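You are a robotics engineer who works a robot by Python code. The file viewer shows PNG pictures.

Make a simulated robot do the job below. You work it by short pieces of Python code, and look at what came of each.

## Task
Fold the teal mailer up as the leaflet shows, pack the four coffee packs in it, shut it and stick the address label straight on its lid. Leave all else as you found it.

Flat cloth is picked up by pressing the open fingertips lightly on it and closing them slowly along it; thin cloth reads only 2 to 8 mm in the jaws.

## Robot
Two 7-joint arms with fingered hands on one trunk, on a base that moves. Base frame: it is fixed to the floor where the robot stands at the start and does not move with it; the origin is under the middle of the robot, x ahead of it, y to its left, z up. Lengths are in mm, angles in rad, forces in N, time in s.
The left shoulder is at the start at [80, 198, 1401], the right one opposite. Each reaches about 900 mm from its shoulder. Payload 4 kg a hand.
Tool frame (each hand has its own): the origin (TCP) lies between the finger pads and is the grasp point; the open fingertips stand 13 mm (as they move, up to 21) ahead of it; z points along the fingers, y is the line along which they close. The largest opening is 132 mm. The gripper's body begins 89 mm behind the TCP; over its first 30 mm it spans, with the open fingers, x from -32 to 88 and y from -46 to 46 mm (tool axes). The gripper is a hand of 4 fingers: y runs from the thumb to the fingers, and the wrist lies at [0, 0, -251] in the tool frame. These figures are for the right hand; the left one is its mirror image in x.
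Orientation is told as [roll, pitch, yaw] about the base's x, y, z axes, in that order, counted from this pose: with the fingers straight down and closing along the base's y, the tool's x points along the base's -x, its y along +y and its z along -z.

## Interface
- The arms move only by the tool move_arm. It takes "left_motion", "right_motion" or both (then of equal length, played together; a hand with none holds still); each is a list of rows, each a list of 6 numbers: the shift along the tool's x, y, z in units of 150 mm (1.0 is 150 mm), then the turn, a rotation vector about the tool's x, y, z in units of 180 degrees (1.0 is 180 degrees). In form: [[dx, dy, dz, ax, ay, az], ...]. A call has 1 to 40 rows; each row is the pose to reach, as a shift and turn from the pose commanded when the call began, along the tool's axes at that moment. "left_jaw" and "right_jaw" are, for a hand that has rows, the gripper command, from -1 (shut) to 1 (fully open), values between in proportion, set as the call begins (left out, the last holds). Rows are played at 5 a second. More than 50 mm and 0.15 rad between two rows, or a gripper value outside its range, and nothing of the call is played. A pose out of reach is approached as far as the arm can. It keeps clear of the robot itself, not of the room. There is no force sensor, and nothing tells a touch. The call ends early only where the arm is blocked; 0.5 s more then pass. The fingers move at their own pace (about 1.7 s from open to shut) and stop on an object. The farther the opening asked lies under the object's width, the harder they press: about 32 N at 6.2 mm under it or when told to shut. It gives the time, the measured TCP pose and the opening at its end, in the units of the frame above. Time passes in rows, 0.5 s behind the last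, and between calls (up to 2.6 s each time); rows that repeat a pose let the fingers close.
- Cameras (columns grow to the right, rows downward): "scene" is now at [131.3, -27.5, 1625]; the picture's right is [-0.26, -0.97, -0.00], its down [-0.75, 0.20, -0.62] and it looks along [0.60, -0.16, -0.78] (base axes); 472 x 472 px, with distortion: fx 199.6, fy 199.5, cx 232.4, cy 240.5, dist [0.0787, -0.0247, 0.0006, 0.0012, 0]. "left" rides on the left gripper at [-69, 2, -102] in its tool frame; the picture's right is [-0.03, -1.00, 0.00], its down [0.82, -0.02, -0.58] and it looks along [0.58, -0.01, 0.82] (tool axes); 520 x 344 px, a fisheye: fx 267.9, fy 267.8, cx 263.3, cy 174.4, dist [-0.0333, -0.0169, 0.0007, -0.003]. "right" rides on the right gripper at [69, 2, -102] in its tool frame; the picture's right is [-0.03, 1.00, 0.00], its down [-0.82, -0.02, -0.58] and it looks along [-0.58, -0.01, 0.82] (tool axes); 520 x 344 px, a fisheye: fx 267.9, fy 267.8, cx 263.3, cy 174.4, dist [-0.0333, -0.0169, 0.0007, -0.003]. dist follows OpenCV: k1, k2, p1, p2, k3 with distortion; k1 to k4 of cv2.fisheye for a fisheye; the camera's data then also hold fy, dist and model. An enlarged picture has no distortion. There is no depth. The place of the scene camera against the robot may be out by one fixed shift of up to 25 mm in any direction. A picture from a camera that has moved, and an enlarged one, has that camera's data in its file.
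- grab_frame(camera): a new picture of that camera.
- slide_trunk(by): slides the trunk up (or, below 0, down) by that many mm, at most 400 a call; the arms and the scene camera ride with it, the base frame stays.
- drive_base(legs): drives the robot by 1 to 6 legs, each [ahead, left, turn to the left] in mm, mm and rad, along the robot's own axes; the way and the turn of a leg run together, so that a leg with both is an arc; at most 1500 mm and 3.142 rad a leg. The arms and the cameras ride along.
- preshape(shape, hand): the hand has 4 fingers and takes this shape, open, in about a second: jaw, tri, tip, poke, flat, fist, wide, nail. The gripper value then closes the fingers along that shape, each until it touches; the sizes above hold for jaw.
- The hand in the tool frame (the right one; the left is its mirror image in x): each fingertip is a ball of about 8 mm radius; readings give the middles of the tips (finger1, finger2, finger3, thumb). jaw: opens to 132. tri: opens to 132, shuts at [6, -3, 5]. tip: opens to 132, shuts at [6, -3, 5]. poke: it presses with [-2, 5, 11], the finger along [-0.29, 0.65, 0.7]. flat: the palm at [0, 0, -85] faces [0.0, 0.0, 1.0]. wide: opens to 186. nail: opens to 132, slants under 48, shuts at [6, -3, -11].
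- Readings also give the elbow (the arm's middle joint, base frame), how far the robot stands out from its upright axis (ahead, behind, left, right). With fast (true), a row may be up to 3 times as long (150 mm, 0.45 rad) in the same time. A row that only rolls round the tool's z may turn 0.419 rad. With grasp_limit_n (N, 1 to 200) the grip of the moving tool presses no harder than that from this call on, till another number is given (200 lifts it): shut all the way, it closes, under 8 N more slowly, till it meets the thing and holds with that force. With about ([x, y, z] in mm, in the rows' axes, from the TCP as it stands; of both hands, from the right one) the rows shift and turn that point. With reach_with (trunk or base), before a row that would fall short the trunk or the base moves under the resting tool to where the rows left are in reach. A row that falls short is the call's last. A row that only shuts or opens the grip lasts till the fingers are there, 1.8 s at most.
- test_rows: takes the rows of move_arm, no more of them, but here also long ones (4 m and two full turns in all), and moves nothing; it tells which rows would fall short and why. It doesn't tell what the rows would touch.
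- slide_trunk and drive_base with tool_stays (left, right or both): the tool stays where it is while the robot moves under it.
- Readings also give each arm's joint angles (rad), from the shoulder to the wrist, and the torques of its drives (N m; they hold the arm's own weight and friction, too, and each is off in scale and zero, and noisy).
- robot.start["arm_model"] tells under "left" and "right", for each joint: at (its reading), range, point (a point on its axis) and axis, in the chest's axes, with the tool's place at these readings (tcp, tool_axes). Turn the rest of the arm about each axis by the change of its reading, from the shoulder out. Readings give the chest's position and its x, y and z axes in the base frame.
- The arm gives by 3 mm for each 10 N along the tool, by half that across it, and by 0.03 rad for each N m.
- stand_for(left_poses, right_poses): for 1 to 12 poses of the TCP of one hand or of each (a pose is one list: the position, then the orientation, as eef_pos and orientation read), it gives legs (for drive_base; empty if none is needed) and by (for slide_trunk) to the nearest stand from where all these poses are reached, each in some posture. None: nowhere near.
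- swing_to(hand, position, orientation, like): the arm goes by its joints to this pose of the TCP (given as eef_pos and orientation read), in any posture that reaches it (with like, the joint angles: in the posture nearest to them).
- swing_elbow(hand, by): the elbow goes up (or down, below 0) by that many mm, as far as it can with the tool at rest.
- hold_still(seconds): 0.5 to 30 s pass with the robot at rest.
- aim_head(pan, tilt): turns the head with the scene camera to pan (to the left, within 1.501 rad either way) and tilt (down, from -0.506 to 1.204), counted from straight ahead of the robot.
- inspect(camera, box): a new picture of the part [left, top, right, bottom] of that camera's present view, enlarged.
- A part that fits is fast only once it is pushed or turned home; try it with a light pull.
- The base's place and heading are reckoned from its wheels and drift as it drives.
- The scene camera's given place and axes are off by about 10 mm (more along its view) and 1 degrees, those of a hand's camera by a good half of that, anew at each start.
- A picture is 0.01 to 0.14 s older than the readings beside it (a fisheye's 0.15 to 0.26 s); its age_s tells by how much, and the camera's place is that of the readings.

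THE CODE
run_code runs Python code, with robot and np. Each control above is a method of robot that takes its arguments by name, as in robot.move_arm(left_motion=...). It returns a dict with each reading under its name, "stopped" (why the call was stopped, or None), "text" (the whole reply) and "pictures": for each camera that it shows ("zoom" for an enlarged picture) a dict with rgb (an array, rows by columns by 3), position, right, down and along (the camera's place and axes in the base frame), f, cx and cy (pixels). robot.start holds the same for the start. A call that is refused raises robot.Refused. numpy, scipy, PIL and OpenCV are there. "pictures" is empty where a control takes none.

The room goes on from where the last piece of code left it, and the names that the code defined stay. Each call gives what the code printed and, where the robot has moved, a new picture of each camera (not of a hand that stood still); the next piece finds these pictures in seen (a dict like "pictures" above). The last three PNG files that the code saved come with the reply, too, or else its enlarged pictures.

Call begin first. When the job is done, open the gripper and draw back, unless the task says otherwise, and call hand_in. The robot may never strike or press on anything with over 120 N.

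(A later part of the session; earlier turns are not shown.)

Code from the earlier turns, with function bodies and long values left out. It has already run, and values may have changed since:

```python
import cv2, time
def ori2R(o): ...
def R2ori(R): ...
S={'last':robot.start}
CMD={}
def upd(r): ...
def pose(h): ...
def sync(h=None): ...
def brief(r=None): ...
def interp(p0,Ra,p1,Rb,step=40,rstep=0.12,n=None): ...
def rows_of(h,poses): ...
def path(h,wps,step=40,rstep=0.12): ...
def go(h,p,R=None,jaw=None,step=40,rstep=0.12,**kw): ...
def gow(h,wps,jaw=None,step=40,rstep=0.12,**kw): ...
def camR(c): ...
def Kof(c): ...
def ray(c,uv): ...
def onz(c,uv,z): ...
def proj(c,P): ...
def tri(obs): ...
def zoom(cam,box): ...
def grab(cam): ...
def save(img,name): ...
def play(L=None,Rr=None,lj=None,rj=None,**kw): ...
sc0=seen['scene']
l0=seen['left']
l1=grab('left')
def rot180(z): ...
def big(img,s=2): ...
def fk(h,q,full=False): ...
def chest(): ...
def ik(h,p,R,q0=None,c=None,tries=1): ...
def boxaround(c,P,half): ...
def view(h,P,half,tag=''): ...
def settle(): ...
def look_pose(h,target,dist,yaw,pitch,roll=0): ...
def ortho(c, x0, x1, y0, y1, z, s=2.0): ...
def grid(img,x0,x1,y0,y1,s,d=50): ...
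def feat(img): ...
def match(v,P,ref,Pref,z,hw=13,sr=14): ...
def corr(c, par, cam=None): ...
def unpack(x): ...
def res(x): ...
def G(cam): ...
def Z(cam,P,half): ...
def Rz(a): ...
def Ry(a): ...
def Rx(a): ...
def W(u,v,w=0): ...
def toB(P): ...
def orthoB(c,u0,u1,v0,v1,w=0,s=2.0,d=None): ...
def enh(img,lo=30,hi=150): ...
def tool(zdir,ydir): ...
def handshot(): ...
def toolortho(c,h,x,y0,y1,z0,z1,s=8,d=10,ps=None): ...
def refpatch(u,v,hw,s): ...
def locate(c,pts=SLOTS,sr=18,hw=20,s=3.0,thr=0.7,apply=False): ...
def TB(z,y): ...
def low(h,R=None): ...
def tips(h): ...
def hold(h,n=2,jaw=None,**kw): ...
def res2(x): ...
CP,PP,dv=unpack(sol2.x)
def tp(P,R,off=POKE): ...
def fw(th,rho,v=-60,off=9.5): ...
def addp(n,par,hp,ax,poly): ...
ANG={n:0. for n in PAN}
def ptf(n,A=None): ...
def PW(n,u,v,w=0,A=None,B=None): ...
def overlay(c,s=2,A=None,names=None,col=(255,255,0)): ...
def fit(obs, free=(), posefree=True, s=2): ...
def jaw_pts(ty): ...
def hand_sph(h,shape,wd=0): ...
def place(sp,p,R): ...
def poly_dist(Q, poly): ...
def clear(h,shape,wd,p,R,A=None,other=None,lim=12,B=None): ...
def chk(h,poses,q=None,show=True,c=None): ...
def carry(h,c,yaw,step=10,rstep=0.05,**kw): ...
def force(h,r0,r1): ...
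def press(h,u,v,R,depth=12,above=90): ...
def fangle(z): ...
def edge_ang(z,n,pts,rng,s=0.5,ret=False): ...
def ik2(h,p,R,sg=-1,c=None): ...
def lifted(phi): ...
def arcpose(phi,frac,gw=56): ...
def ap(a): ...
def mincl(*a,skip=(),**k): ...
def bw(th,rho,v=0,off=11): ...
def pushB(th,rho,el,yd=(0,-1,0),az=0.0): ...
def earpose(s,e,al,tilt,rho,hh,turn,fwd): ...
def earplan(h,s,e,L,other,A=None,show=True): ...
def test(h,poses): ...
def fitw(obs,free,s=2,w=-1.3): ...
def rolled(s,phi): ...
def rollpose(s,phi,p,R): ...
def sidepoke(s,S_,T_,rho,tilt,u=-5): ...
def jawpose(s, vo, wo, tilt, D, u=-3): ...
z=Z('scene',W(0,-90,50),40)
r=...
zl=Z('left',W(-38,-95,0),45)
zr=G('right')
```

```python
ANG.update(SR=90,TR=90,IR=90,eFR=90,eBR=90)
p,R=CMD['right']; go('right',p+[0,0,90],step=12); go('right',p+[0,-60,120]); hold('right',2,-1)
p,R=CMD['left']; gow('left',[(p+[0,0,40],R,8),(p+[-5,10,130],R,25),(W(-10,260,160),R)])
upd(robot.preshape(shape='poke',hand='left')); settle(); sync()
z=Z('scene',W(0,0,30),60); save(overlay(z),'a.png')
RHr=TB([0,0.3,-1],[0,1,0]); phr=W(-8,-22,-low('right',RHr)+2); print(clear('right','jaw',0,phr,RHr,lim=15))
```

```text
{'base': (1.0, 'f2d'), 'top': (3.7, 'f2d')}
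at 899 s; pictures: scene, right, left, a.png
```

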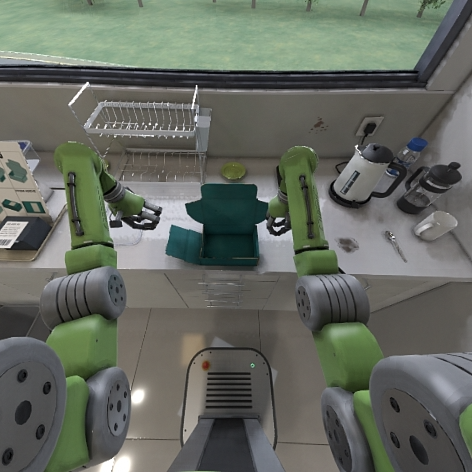

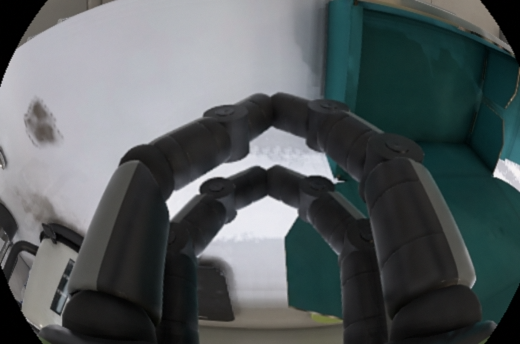

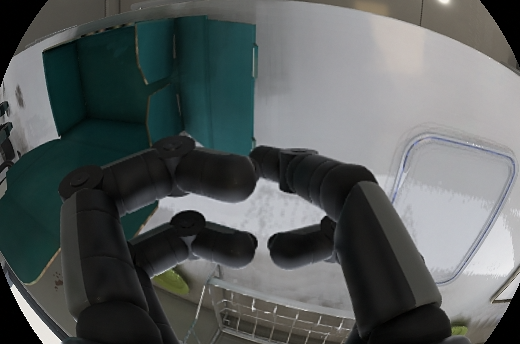

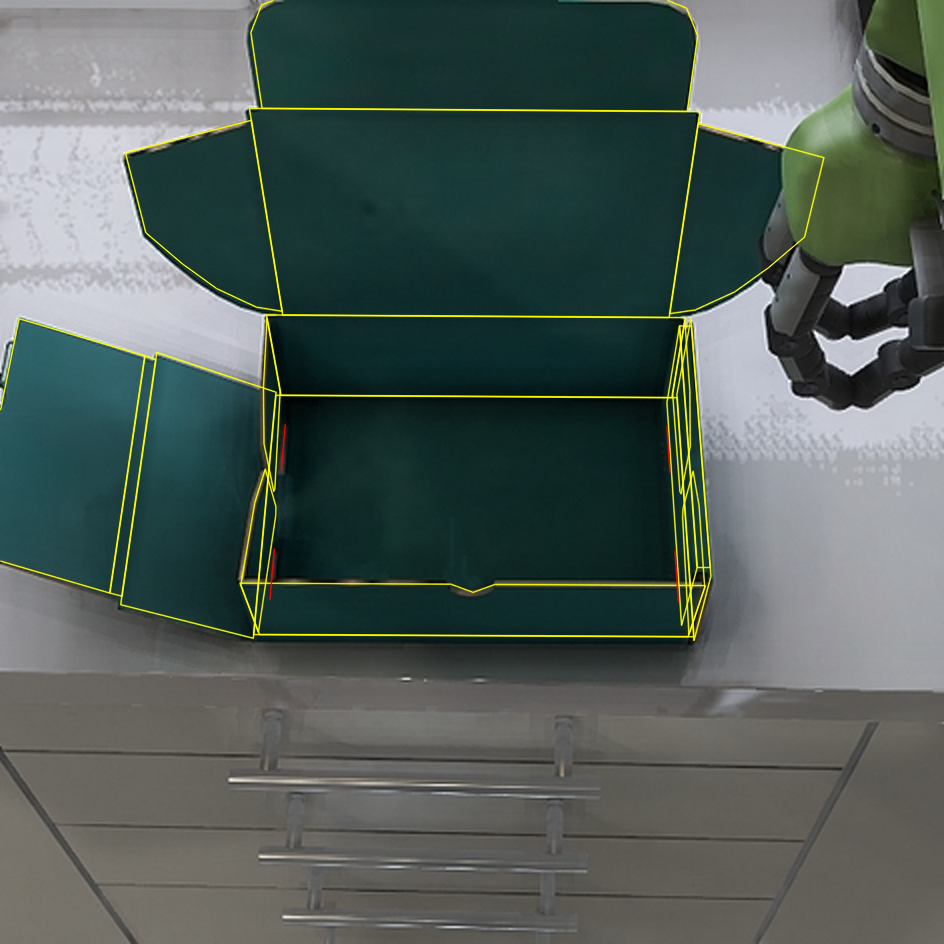

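```python
press('right',-8,-22,RHr,10,above=130)
SA=[(22,0,59,0.7),(31,0,56,0.7),(40,7,53,0.7),(52,10,53,0.65),(65,10,53,0.6),(78,10,53,0.55),(90,11,53,0.5)]
PA=[sidepoke(1,*a)[0] for a in SA]
p,R=PA[0]; P=path('left',[(W(-5,300,110),R),(p+[0,45,-3],R,20),(p+[0,0,-3],R,10)]+[a+(5,) for a in PA[1:7]])
if test('left',P):
    play(L=P); upd(robot.hold_still(seconds=6))
    PA=[sidepoke(1,*a)[0] for a in [(90,18,52,0.5),(90,26,51,0.5),(90,34,50,0.45),(90,41,50,0.4),(90,48,50,0.4)]]
    gow('left',[a+(4,) for a in PA[:3]]); upd(robot.hold_still(seconds=3))
    z=Z('scene',W(0,90,50),40); save(overlay(z,A=dict(ANG,SL=90,TL=34,IL=34),names=['SL','TL','IL','F']),'a.png')
```

```text
dev right [ 1.8   -2.367  6.752] [ 0.002 -0.007  0.003]
press [ 1.9 -2.5  6.7] F [  4.314   3.65  -16.841]
every row is in reach
at 928 s; pictures: scene, right, left, a.png
```

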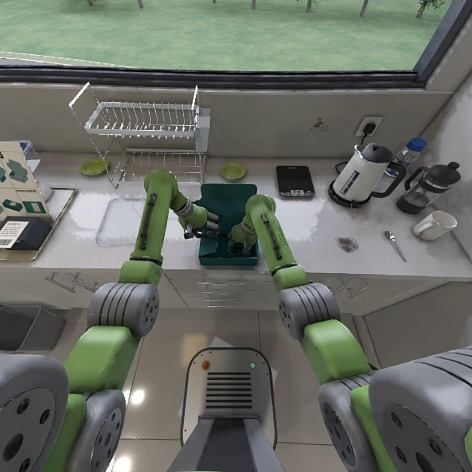

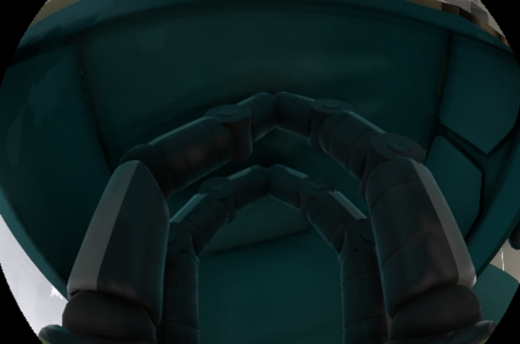

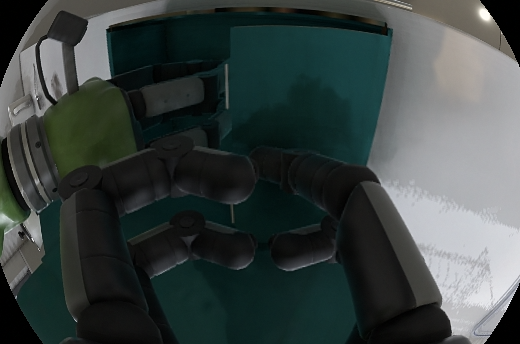

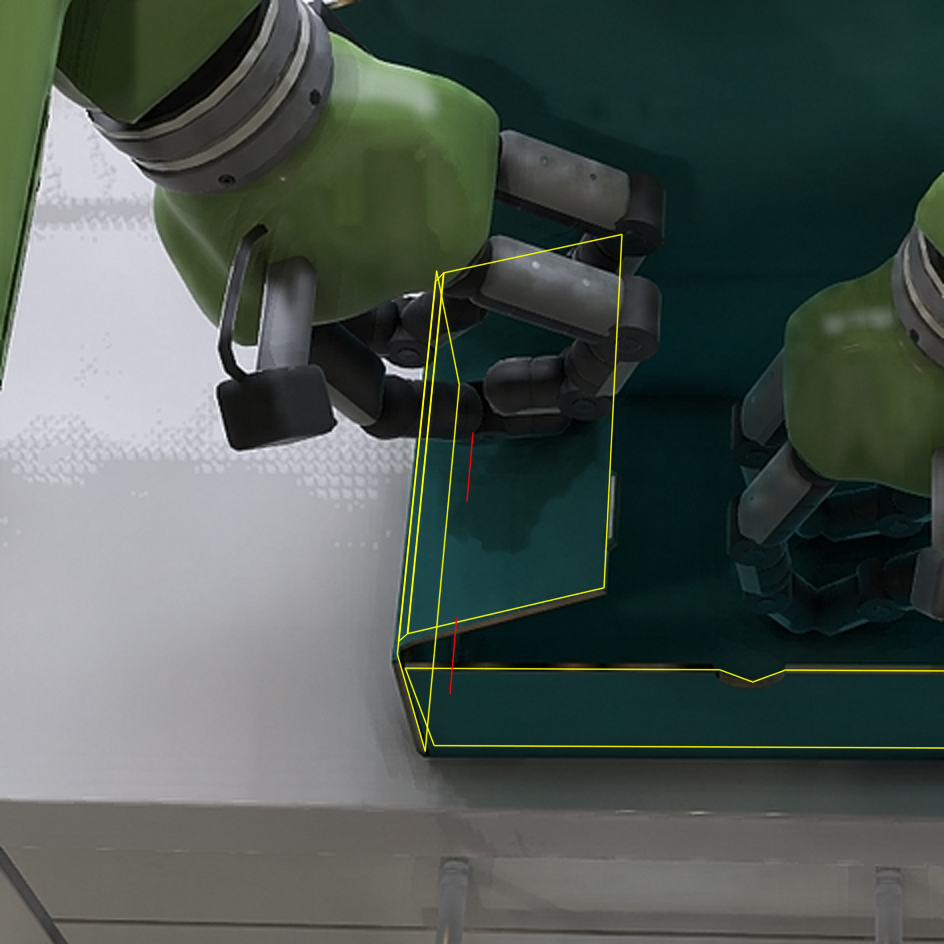

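```python
gow('left',[a+(4,) for a in PA[3:]]); upd(robot.hold_still(seconds=14))
gow('left',[PA[2]+(6,),PA[1]+(6,),PA[0]+(6,),(W(-5,125,150),None,10),(W(-5,220,170),None,25)]); settle()
ANG.update(SL=68.5,TL=35,IL=37)
upd(robot.preshape(shape='jaw',hand='left')); hold('left',7,-0.25,grasp_limit_n=25); settle(); sync('left'); print(S['last']['left_grip_width'])
z=Z('scene',W(0,90,50),40); save(overlay(z,names=['SL','TL','IL','F']),'b.png')
JP=[(175,70,58),(150,44,58),(135,42,58),(127,42,58),(119.5,42,56),(119.5,41,45),(119.5,40,35),(119.5,40,25)]
PJ=[jawpose(1,*a,64) for a in JP]; chk('left',PJ)
```

```text
dev left [-2.4    1.033 -1.6  ] [-0.007 -0.003  0.   ]
48.7
left [(0.0, 0.27), (0.0, 0.32), (0.0, 0.34), (0.0, 0.35), (0.0, 0.38), (0.0, 0.48), (0.0, 0.49), (0.0, 0.46)] [-0.002 -0.134  1.197  0.619  1.132 -2.06  -0.829]
at 954 s; pictures: scene, left, b.png
```

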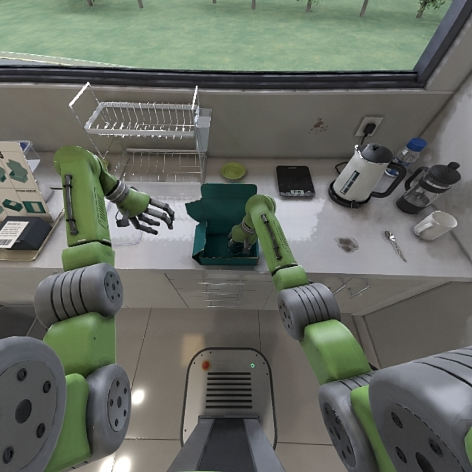

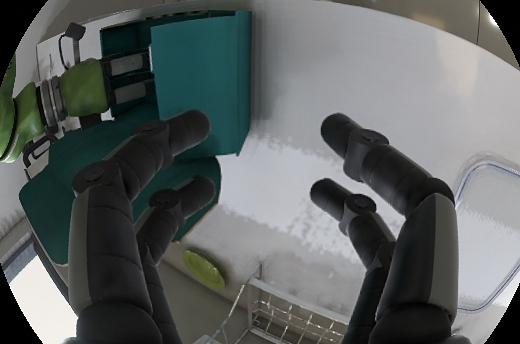

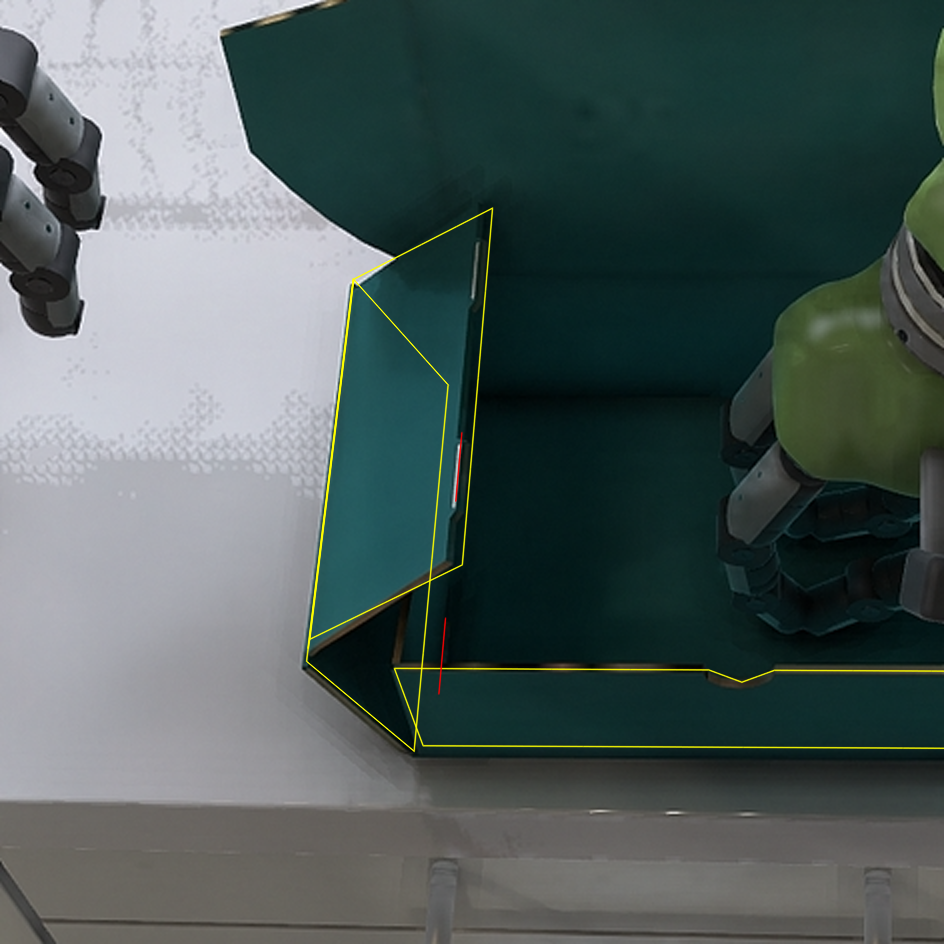

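```python
gow('left',[(PJ[0][0]+[0,30,30],PJ[0][1],25),PJ[0]+(15,),PJ[1]+(8,)]); r0=settle(); print(toB(pose('left')[0])-toB(CMD['left'][0]))
gow('left',[a+(3,) for a in PJ[2:]],rstep=0.04); r1=upd(robot.hold_still(seconds=4)); print(force('left',r0,r1),np.round(toB(tips('left')),1))
gow('left',[jawpose(1,119,40,t,64)+(3,) for t in(15,5,0)],rstep=0.04); upd(robot.hold_still(seconds=3))
for Dn,wo in((56,37),(48,33),(41,30)):
    p,R=jawpose(1,119,wo,0,Dn); go('left',p,R,step=3); r=hold('left',3,(Dn-15)/66-1); upd(robot.hold_still(seconds=2)); print(r['left_grip_width'],np.round(toB(tips('left'))[:,1],1))
zl=Z('right',W(-30,95,10),70); save(enh(big(zl['rgb']),0,110),'b.png')
```

```text
[ 0.    -1.149  0.513]
[ 0.886  1.474 -2.31 ] [[-20.8  59.2  68.8]
 [ 15.3  59.1  67.8]
 [ 15.6 118.4  40.8]
 [-20.7 118.3  40. ]]
dev left [ 2.    -2.267  1.9  ] [ 0.002 -0.    -0.004]
38.9 [ 59.8  59.5 117.2 117.8]
dev left [ 1.4   -1.167  2.5  ] [ 0.002 -0.    -0.002]
dev left [ 0.9   -1.167  3.3  ] [ 0.002 -0.    -0.002]
33.6 [ 69.4  68.8 116.5 117.3]
25.7 [ 76.1  75.1 118.3 118.4]
at 986 s; pictures: scene, left, b.png
```

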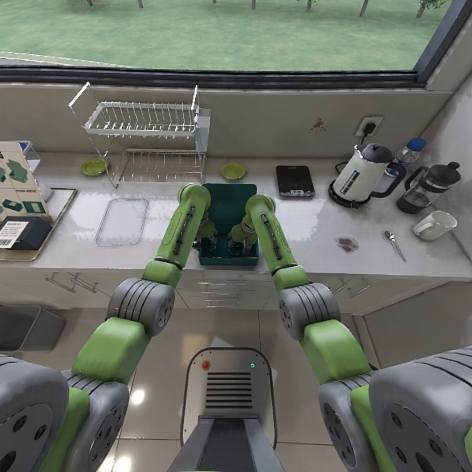

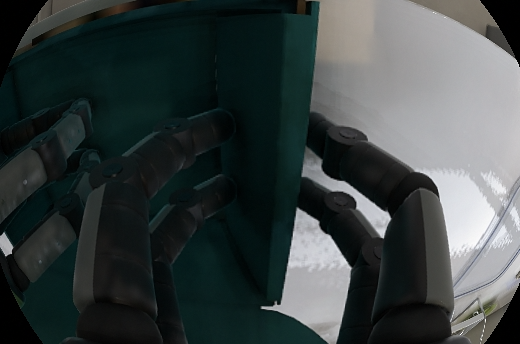

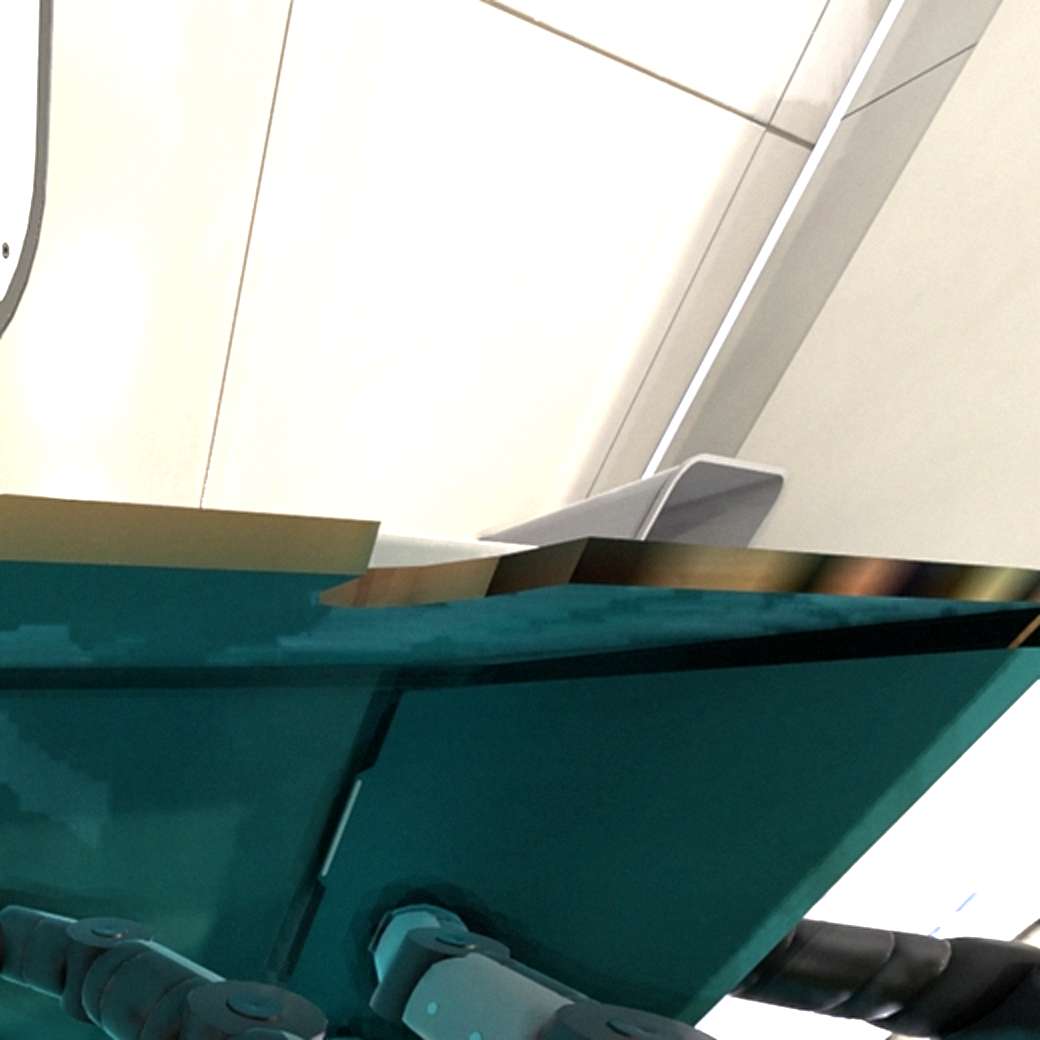

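```python
for Dn,wo in((35,26),(30,24),(25,23)):
    p,R=jawpose(1,119.5,wo,0,max(Dn,27)); go('left',p,R,step=3); r=hold('left',3,(Dn-15)/66-1); upd(robot.hold_still(seconds=2)); print(r['left_grip_width'],np.round(toB(tips('left'))[:,1],1))
r=hold('left',4,-1); upd(robot.hold_still(seconds=10)); print(r['left_grip_width'],np.round(toB(tips('left'))[:,1],1))
for wd in(20,34):
    r=hold('left',4,wd/66-1); upd(robot.hold_still(seconds=3))
zl=Z('right',W(-38,95,0),45); save(enh(big(zl['rgb']),0,110),'a.png')
zr=G('left'); save(enh(big(zr['rgb']),0,150),'b.png')
```

```text
19.7 [ 84.1  83.5 119.6 119.3]
13.2 [ 88.5  88.  118.9 119.5]
11.8 [ 94.9  96.  116.5 116.4]
11.8 [ 94.4  94.6 113.1 112.4]
at 1018 s; pictures: scene, left, a.png, b.png
```

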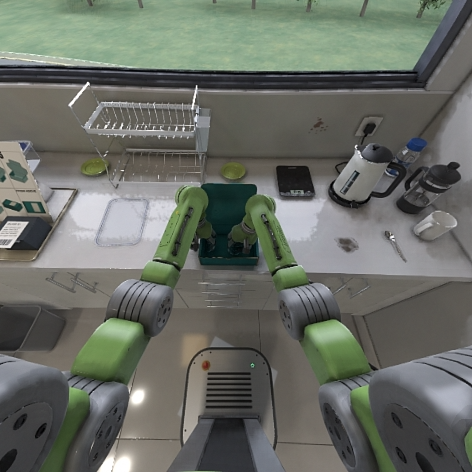

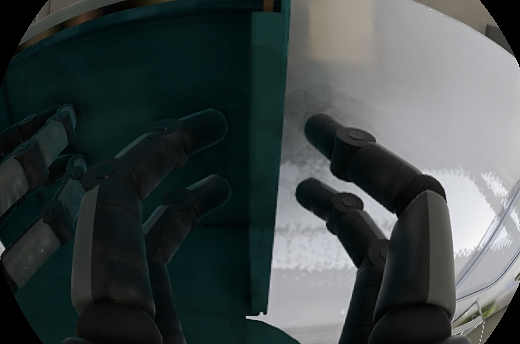

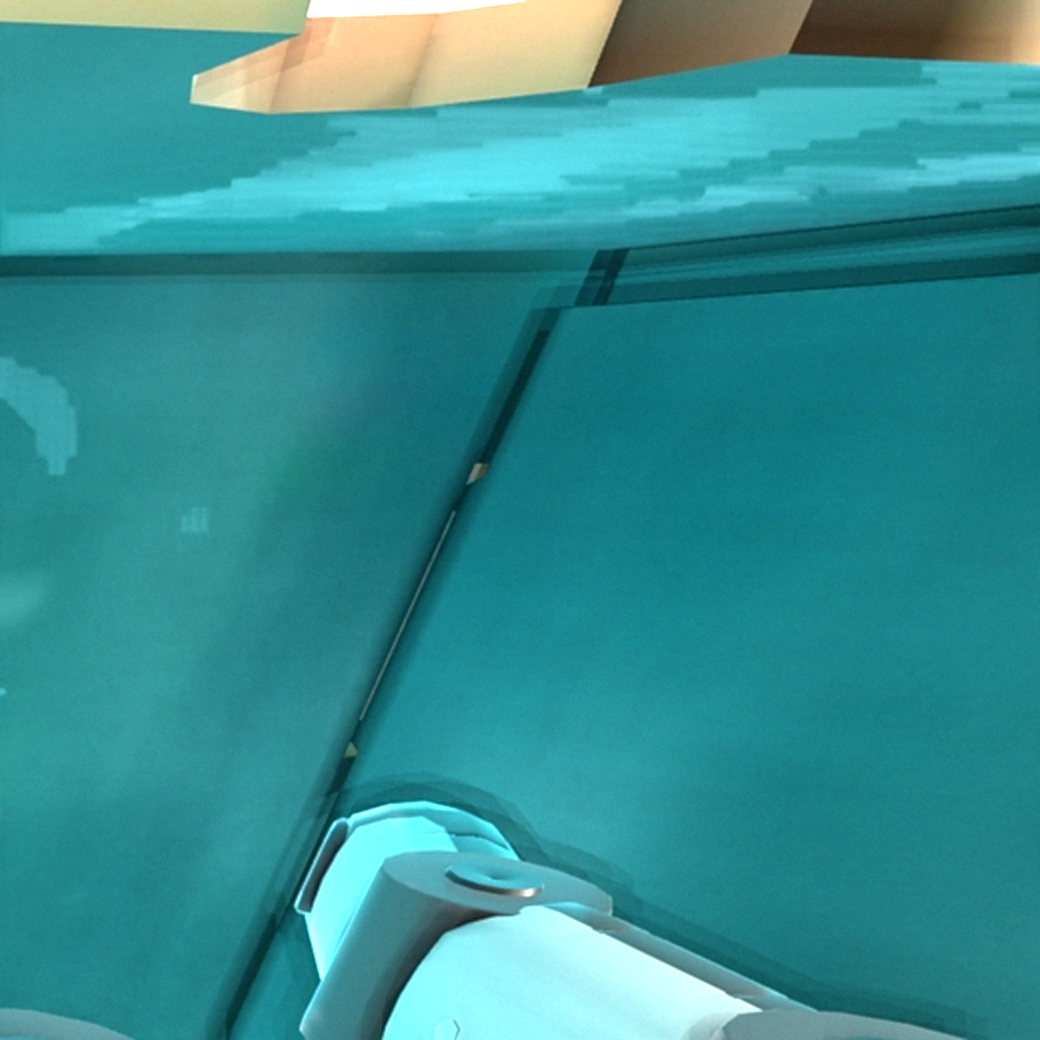

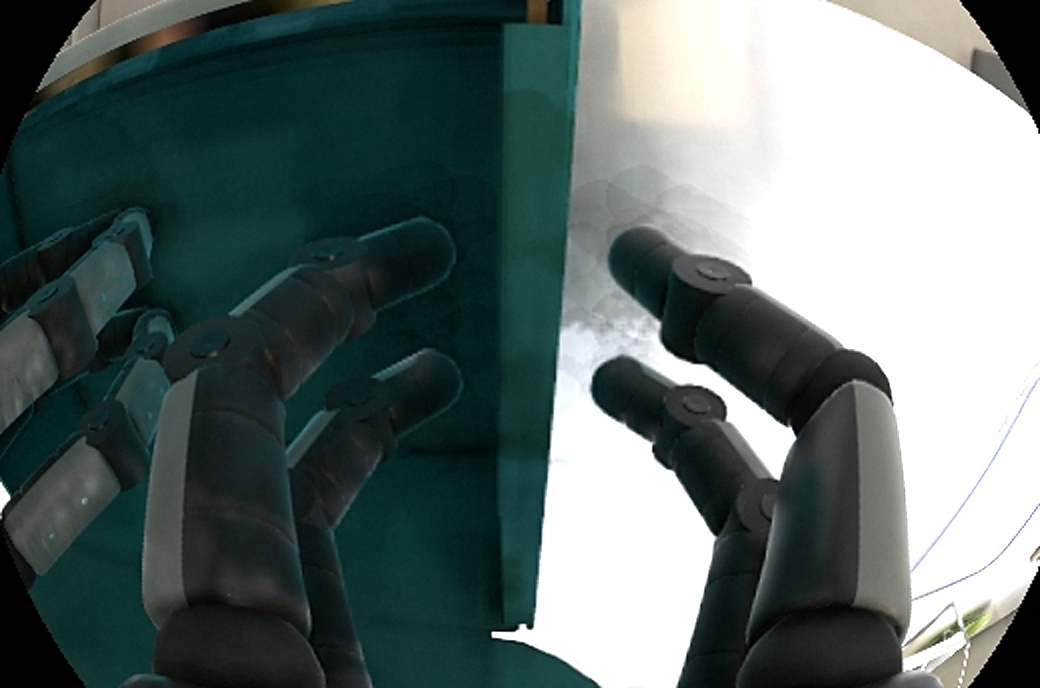

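```python
ANG.update(SL=90,TL=90,IL=90,eFL=90,eBL=90)
p,R=CMD['left']; go('left',p+[0,0,90],step=12); go('left',[690,-340,1030],ori2R([0,0.1,np.pi]),jaw=1)
p,R=CMD['right']; gow('right',[(p+[0,0,40],R,8),(p+[-5,-10,130],R,25),([690,-870,1030],ori2R([0,-0.1,0]))]); settle(); sync()
z=Z('scene',W(0,0,60),55); save(overlay(z,names=['F','lid','dL','dR','tuck','TL','TR']),'a.png'); save(enh(big(z['rgb']),0,170),'b.png')
```

```text
at 1027 s; pictures: scene, right, left, a.png, b.png
```

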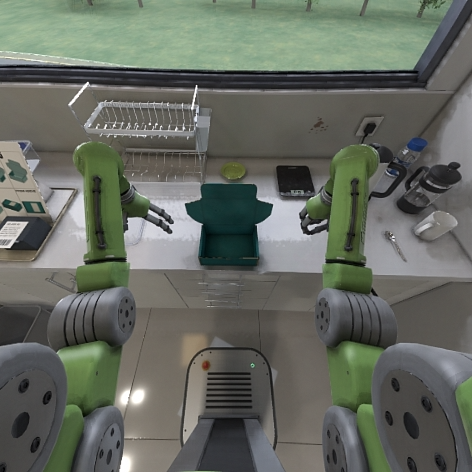

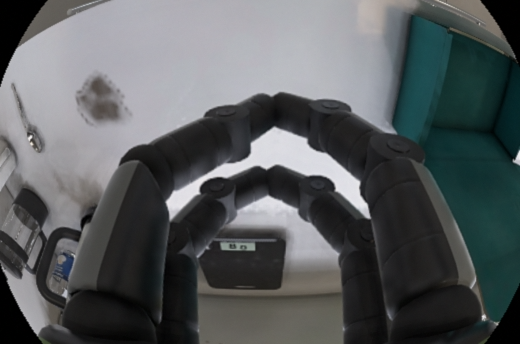

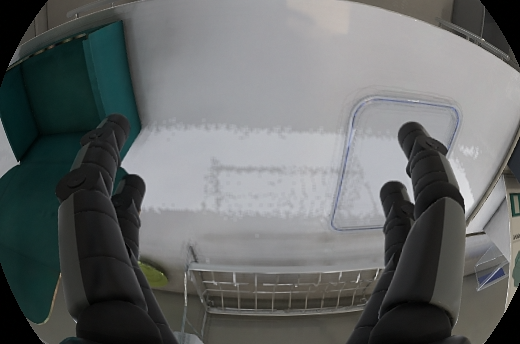

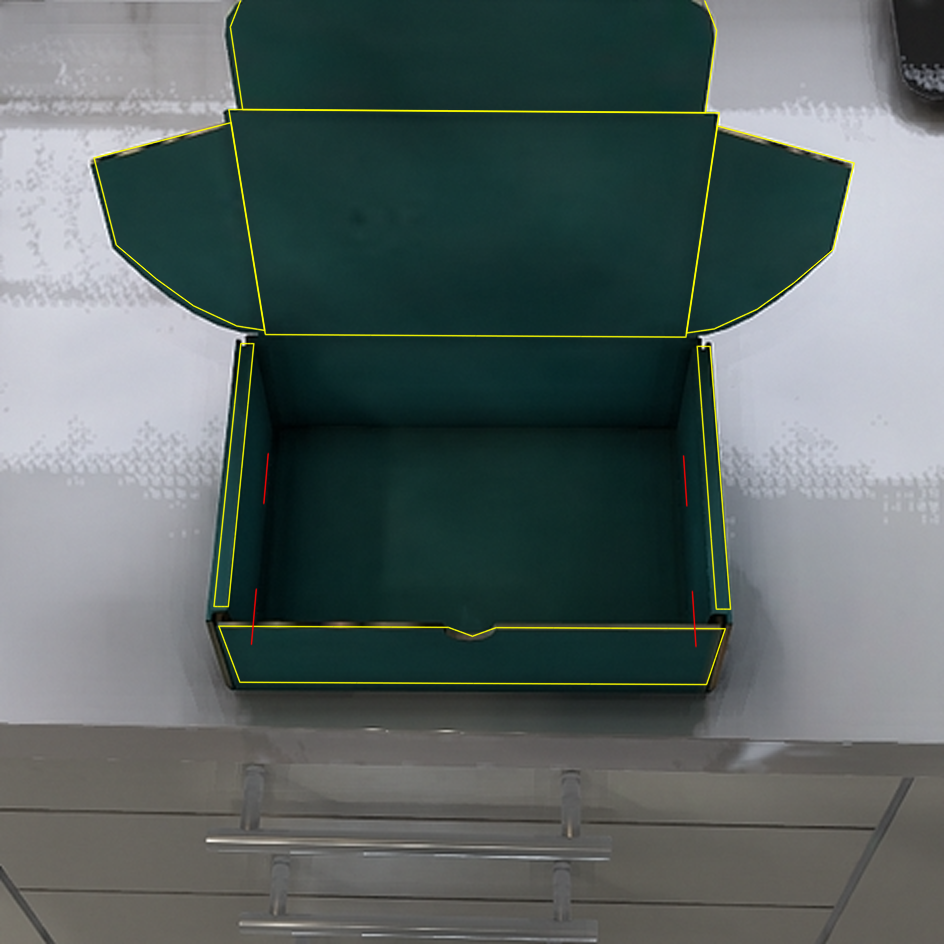

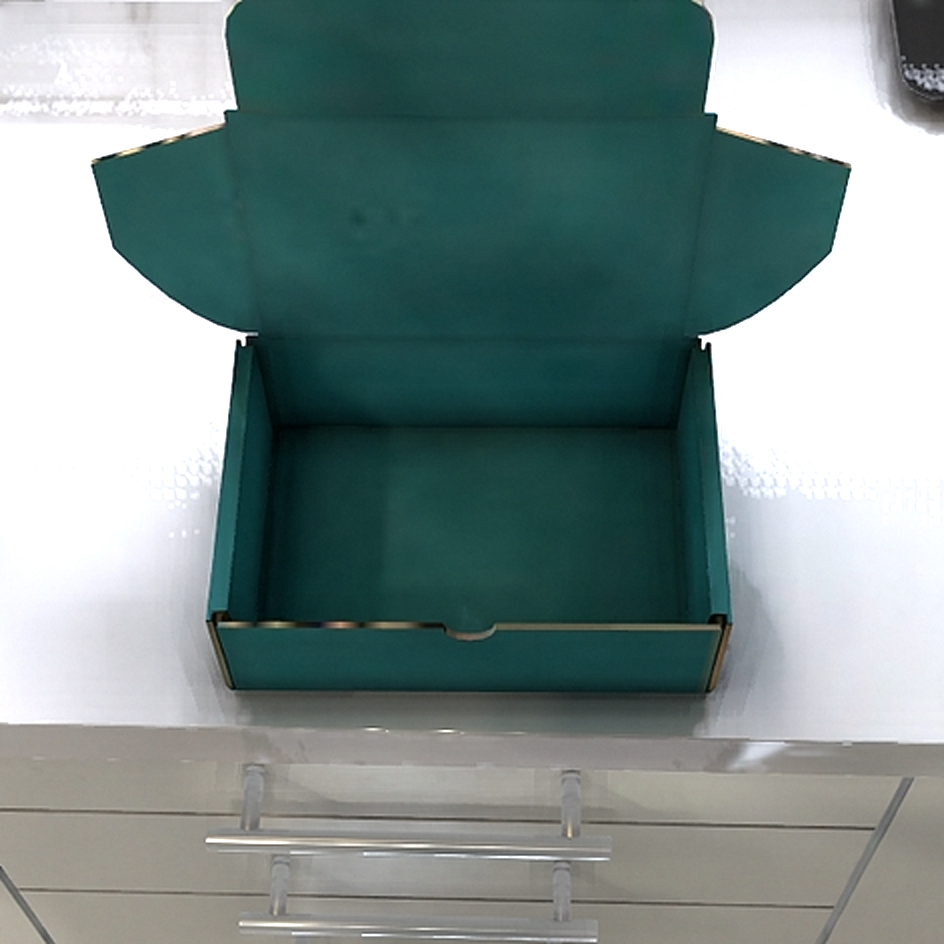

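```python
l0['raw']=l0; l0c=corr(l0,CP['left']); l1['raw']=l1; l1c=corr(l1,CP['left']); sc0['raw']=sc0
print('bin',tri([(l0c,(297,35)),(sc0,(133,377))]),onz(l0c,[(297,35),(365,40),(295,98)],280))
print('packs',onz(l1c,[(362,142),(340,172),(283,170),(226,145),(150,165)],895))
print('leaflet top',tri([(l1c,(353,339)),(sc0,(37,182))]))
```

```text
bin (array([428.485, 524.607, 128.589]), [2.3, 2.3]) [[415.923 506.113 280.   ]
 [411.661 744.528 280.   ]
 [645.387 506.293 280.   ]]
packs [[707.556 478.981 895.   ]
 [773.128 459.034 895.   ]
 [771.648 364.999 895.   ]
 [722.061 278.74  895.   ]
 [765.83  146.445 895.   ]]
leaflet top (array([1012.304,  532.591, 1136.868]), [10.0, 10.0])
at 1027 s; pictures: none, as the robot has not moved
```

```python
upd(robot.slide_trunk(by=50)); settle(); sync()
def travel():
    x,y,_=S['last']['robot x, y, heading']
    play(L=path('left',[([x+465,y+270,1040],ori2R([0,0,np.pi]))]),Rr=path('right',[([x+465,y-270,1040],ori2R([0,0,0]))]))
def drive_to(x,y,th=0):
    for k in range(2):
        x0,y0,t0=S['last']['robot x, y, heading']; d=Rz(-t0)@np.array([x-x0,y-y0,0])
        if k and np.linalg.norm(d)<25: break
        r=upd(robot.drive_base(legs=[[float(d[0]),float(d[1]),float(th-t0)]]))
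        if r['stopped']: print(r['stopped'])
        settle(); settle(); sync()
    print(S['last']['robot x, y, heading'])
travel(); brief(); drive_to(170,220)
```

```text
t 1030.3 stopped None
  left [646.8, -335.8, 1037.7] [0.001, 0.002, -3.139] w 131.2 jaw q [0.183, -0.4, 1.681, 0.773, 1.265, -2.826, -0.489] elb [362.7, -387.6, 1179.8]
  right [647.7, -875.1, 1039.0] [-0.004, -0.005, 0.001] w 0.1 jaw q [0.187, -0.403, 1.681, 0.782, 1.262, -2.827, -0.494] elb [362.5, -823.6, 1177.2]
[175.9, 220.6, 0.005]
at 1037 s; pictures: scene, right, left
```

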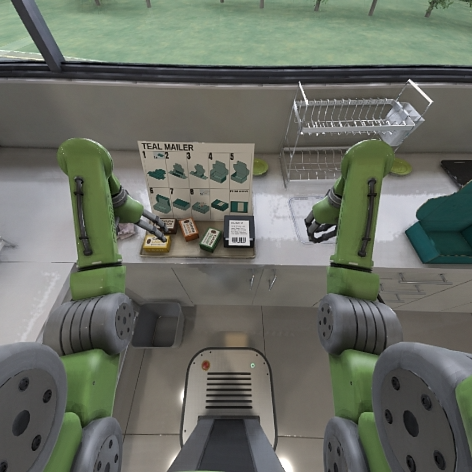

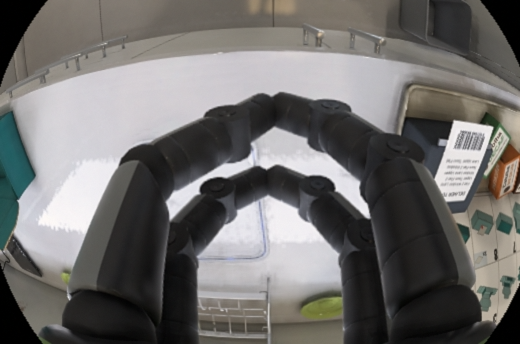

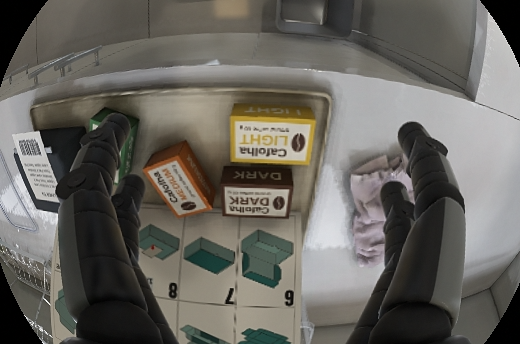

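```python
upd(robot.slide_trunk(by=39 if S['last']['trunk travel left (down, up)'][1]>40 else 0.1)) if False else None
vA=Z('left',[735,440,890],100)
go('left',[670,340,1010],ori2R([0,0,np.pi])); settle()
vB=Z('left',[735,380,890],135)
go('left',[650,470,1020],ori2R([0,0,np.pi])); settle()
vS=Z('scene',[740,330,890],62)
save(big(vA['rgb']),'a.png'); save(big(vB['rgb']),'b.png'); save(big(vS['rgb']),'c.png')
```

```text
at 1041 s; pictures: scene, left, a.png, b.png, c.png
```

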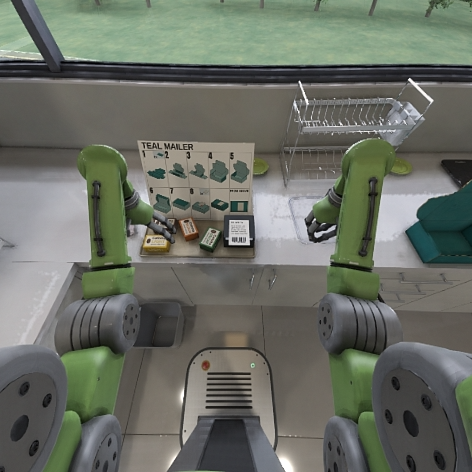

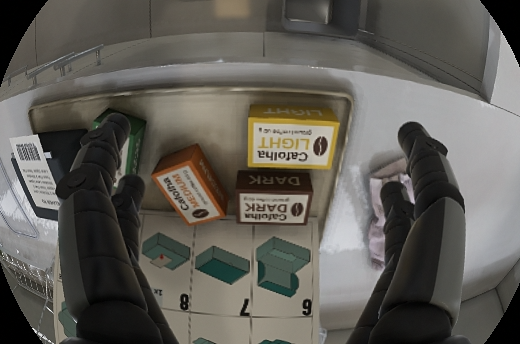

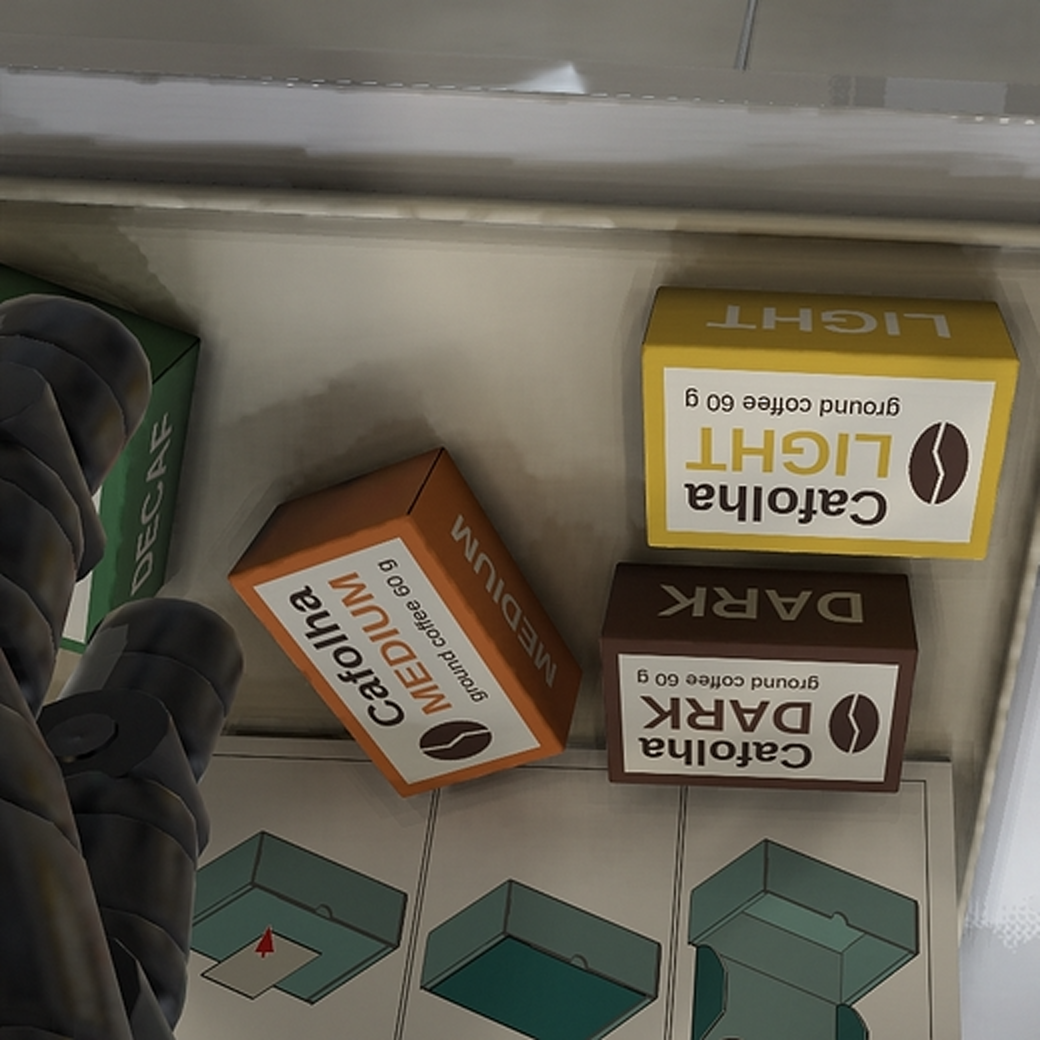

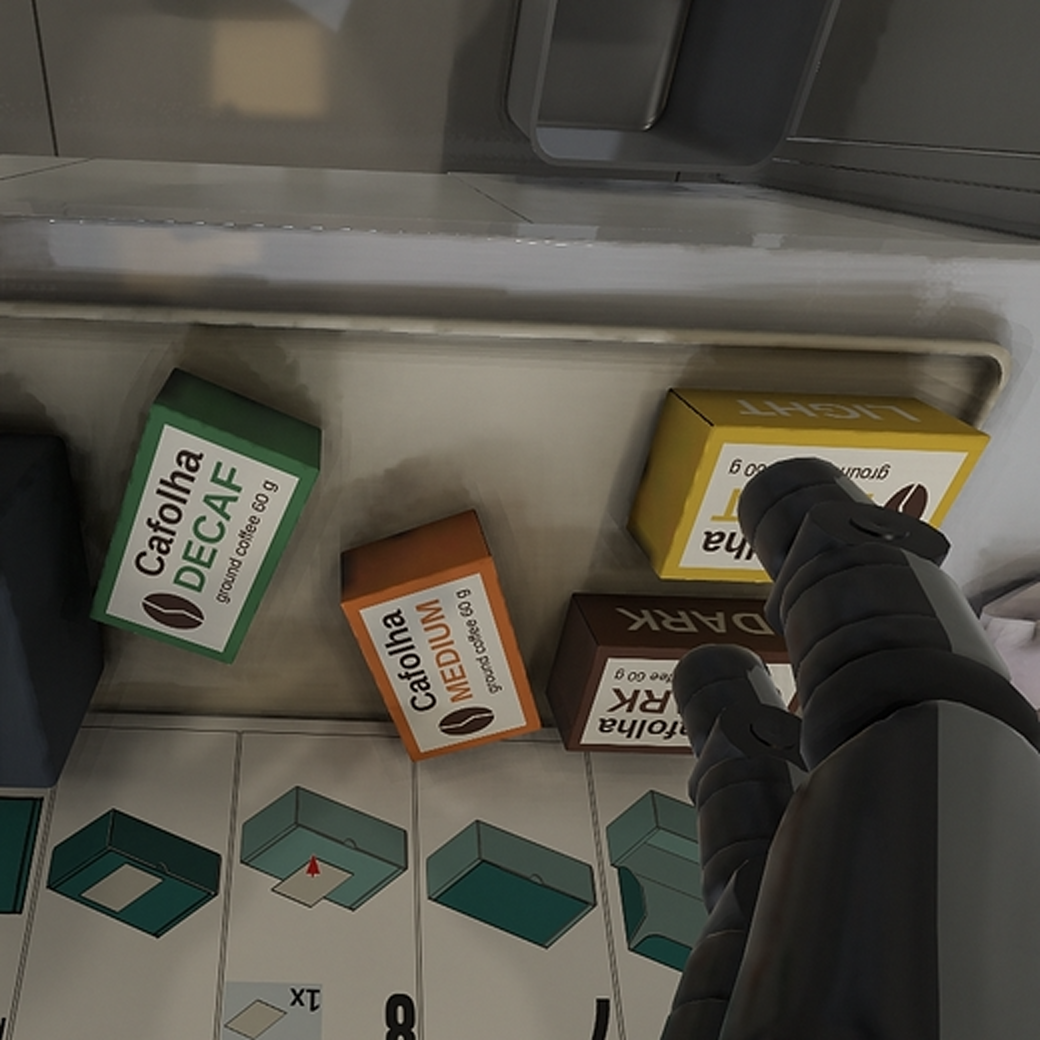

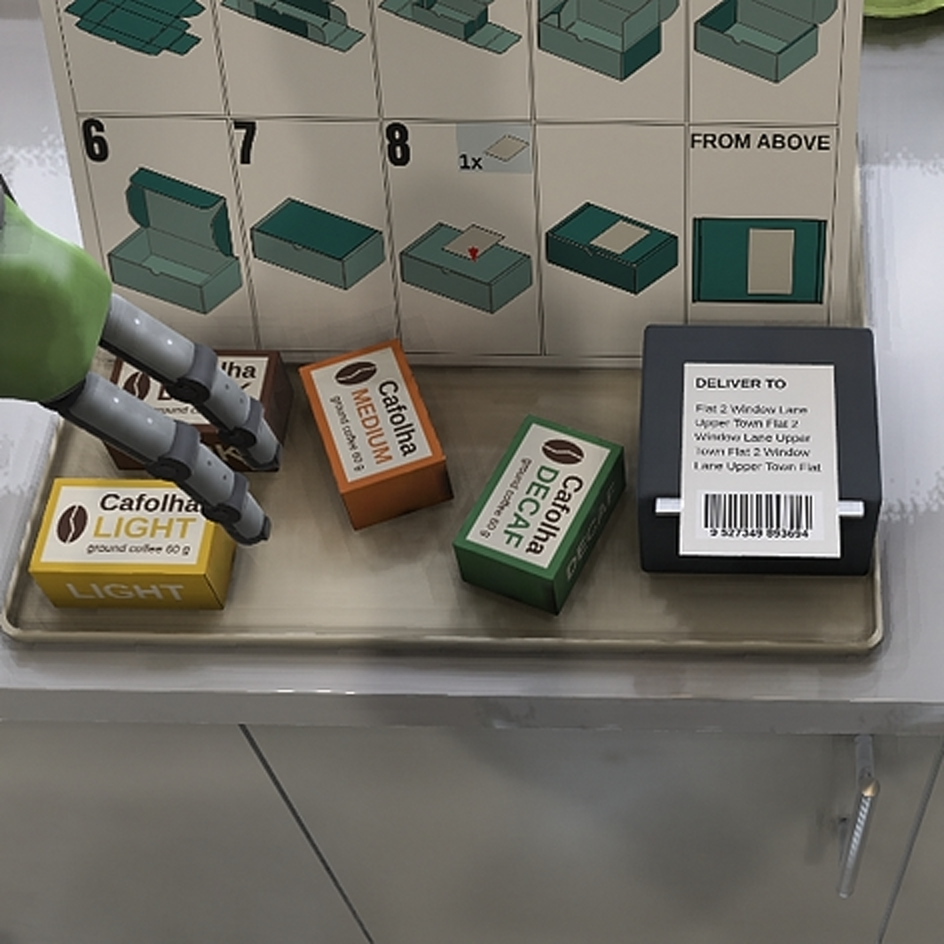

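```python
def h2(p): return ((p[0]+0.5)/2-0.5,(p[1]+0.5)/2-0.5)
def T2(*obs): 
    X,e=tri([(c,h2(p)) for c,p in obs]); return np.round(X,1),e
print('yellow top',T2((vA,(642,345)),(vB,(713,426)),(vS,(206,575))),T2((vA,(1018,361)),(vB,(991,435)),(vS,(28,572))),T2((vA,(649,547)),(vB,(661,578))))
print('yellow bottom',T2((vA,(659,287)),(vB,(670,389)),(vS,(225,609))))
print('orange',T2((vA,(229,577)),(vB,(340,603)),(vS,(445,461))),T2((vA,(410,512)),(vB,(490,555)),(vS,(342,494))),T2((vA,(405,797)),(vB,(414,761)),(vS,(399,340))),T2((vA,(564,751)),(vB,(541,729)),(vS,(299,369))),'bot',T2((vA,(443,447)),(vB,(474,509)),(vS,(355,529))))
print('green',T2((vB,(152,408)),(vS,(552,580))),T2((vB,(319,472)),(vS,(452,542))),T2((vB,(231,662)),(vS,(530,415))),T2((vB,(91,617)),(vS,(625,449))))
print('dark',T2((vA,(601,634)),(vB,(591,645))),T2((vA,(610,783)),(vB,(566,750))))
print('leaflet',T2((vA,(430,790)),(vB,(417,736))),T2((vA,(510,880)),(vB,(479,821)),(vS,(294,198))),T2((vA,(765,840)),(vB,(652,792)),(vS,(139,168))))
```

```text
yellow top (array([677.7, 457.6, 893.4]), [0.6, 0.9, 0.3]) (array([678.2, 545.3, 893.2]), [0.6, 0.5, 0.4]) (array([732.6, 457.5, 894.4]), [0.5, 0.5])
yellow bottom (array([677.9, 457.9, 857.1]), [1.1, 0.8, 0.6])
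orange (array([747.5, 345.6, 893.3]), [0.6, 0.8, 0.3]) (array([726.1, 396.6, 892.8]), [1.0, 0.7, 0.4]) (array([827.7, 379.4, 893.1]), [0.3, 0.8, 0.6]) (array([805.8, 429.9, 894.4]), [0.7, 0.9, 0.3]) bot (array([726. , 396.4, 858.3]), [1.1, 0.4, 0.7])
green (array([677.4, 285.4, 893.4]), [0.9, 0.9]) (array([695.9, 336.7, 897. ]), [0.1, 0.1]) (array([778.8, 304. , 891.3]), [0.0, 0.0]) (array([758.6, 252.7, 890.9]), [0.7, 0.7])
dark (array([766.3, 442.4, 888.8]), [0.9, 0.9]) (array([818.4, 442.8, 893.9]), [0.4, 0.4])
leaflet (array([832.2, 383. , 879.7]), [3.8, 3.8]) (array([862.3, 418.4, 917.6]), [18.8, 18.4, 36.9]) (array([864.8, 499.6, 909. ]), [28.9, 27.4, 56.1])
at 1041 s; pictures: none, as the robot has not moved
```

```python
PACK={'yellow':(np.array([705.4,501.4]),np.pi/2+0.003),'dark':(np.array([791,486.5]),np.pi/2),'green':(np.array([727.5,294.8]),np.radians(-21.7)),'orange':(np.array([776.8,387.9]),np.radians(22.8))}
ZT=893.5
def packR(ang,flip=False):
    w=np.array([np.sin(ang),-np.cos(ang),0])   # width direction
    return tool([0,0,-1],-w if flip else w)
def draw_pack(c,ctr,ang,zt=ZT,s=2,img=None):
    img=big(c['rgb'],s) if img is None else img
    l=np.array([np.cos(ang),np.sin(ang)]); w=np.array([-l[1],l[0]])
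    P=[[*(ctr+a*43.85*l+b*27.5*w),zt] for a,b in((1,1),(1,-1),(-1,-1),(-1,1))]; Q=np.vstack([np.linspace(P[i],P[(i+1)%4],6) for i in range(4)])
    cv2.polylines(img,[np.round(((proj(c,Q)+0.5)*s-0.5)*16).astype(np.int32)],True,(255,0,255),1,cv2.LINE_AA,4); return img
ctr,ang=PACK['yellow']; R=packR(ang); print(R2ori(R)); chk('left',[([*ctr,ZT+60],R),([*ctr,ZT-2],R)])
gow('left',[([*ctr,ZT+70],R)],jaw=68/66-1); settle(); sync('left'); go('left',[*ctr,ZT+30],R,step=15); settle()
save(draw_pack(G('left'),ctr,ang),'a.png'); print(S['last']['left_grip_width'],tips('left'))
```

```text
[ 0.     0.    -1.568]
left [(0.0, 0.31), (0.0, 0.48)] [ 0.175 -0.075  1.179  0.607  0.726 -2.117  0.547]
67.4 [[748.698 484.253 917.922]
 [748.291 519.952 917.694]
 [664.29  519.965 917.679]
 [664.9   483.47  916.405]]
at 1047 s; pictures: scene, left, a.png
```

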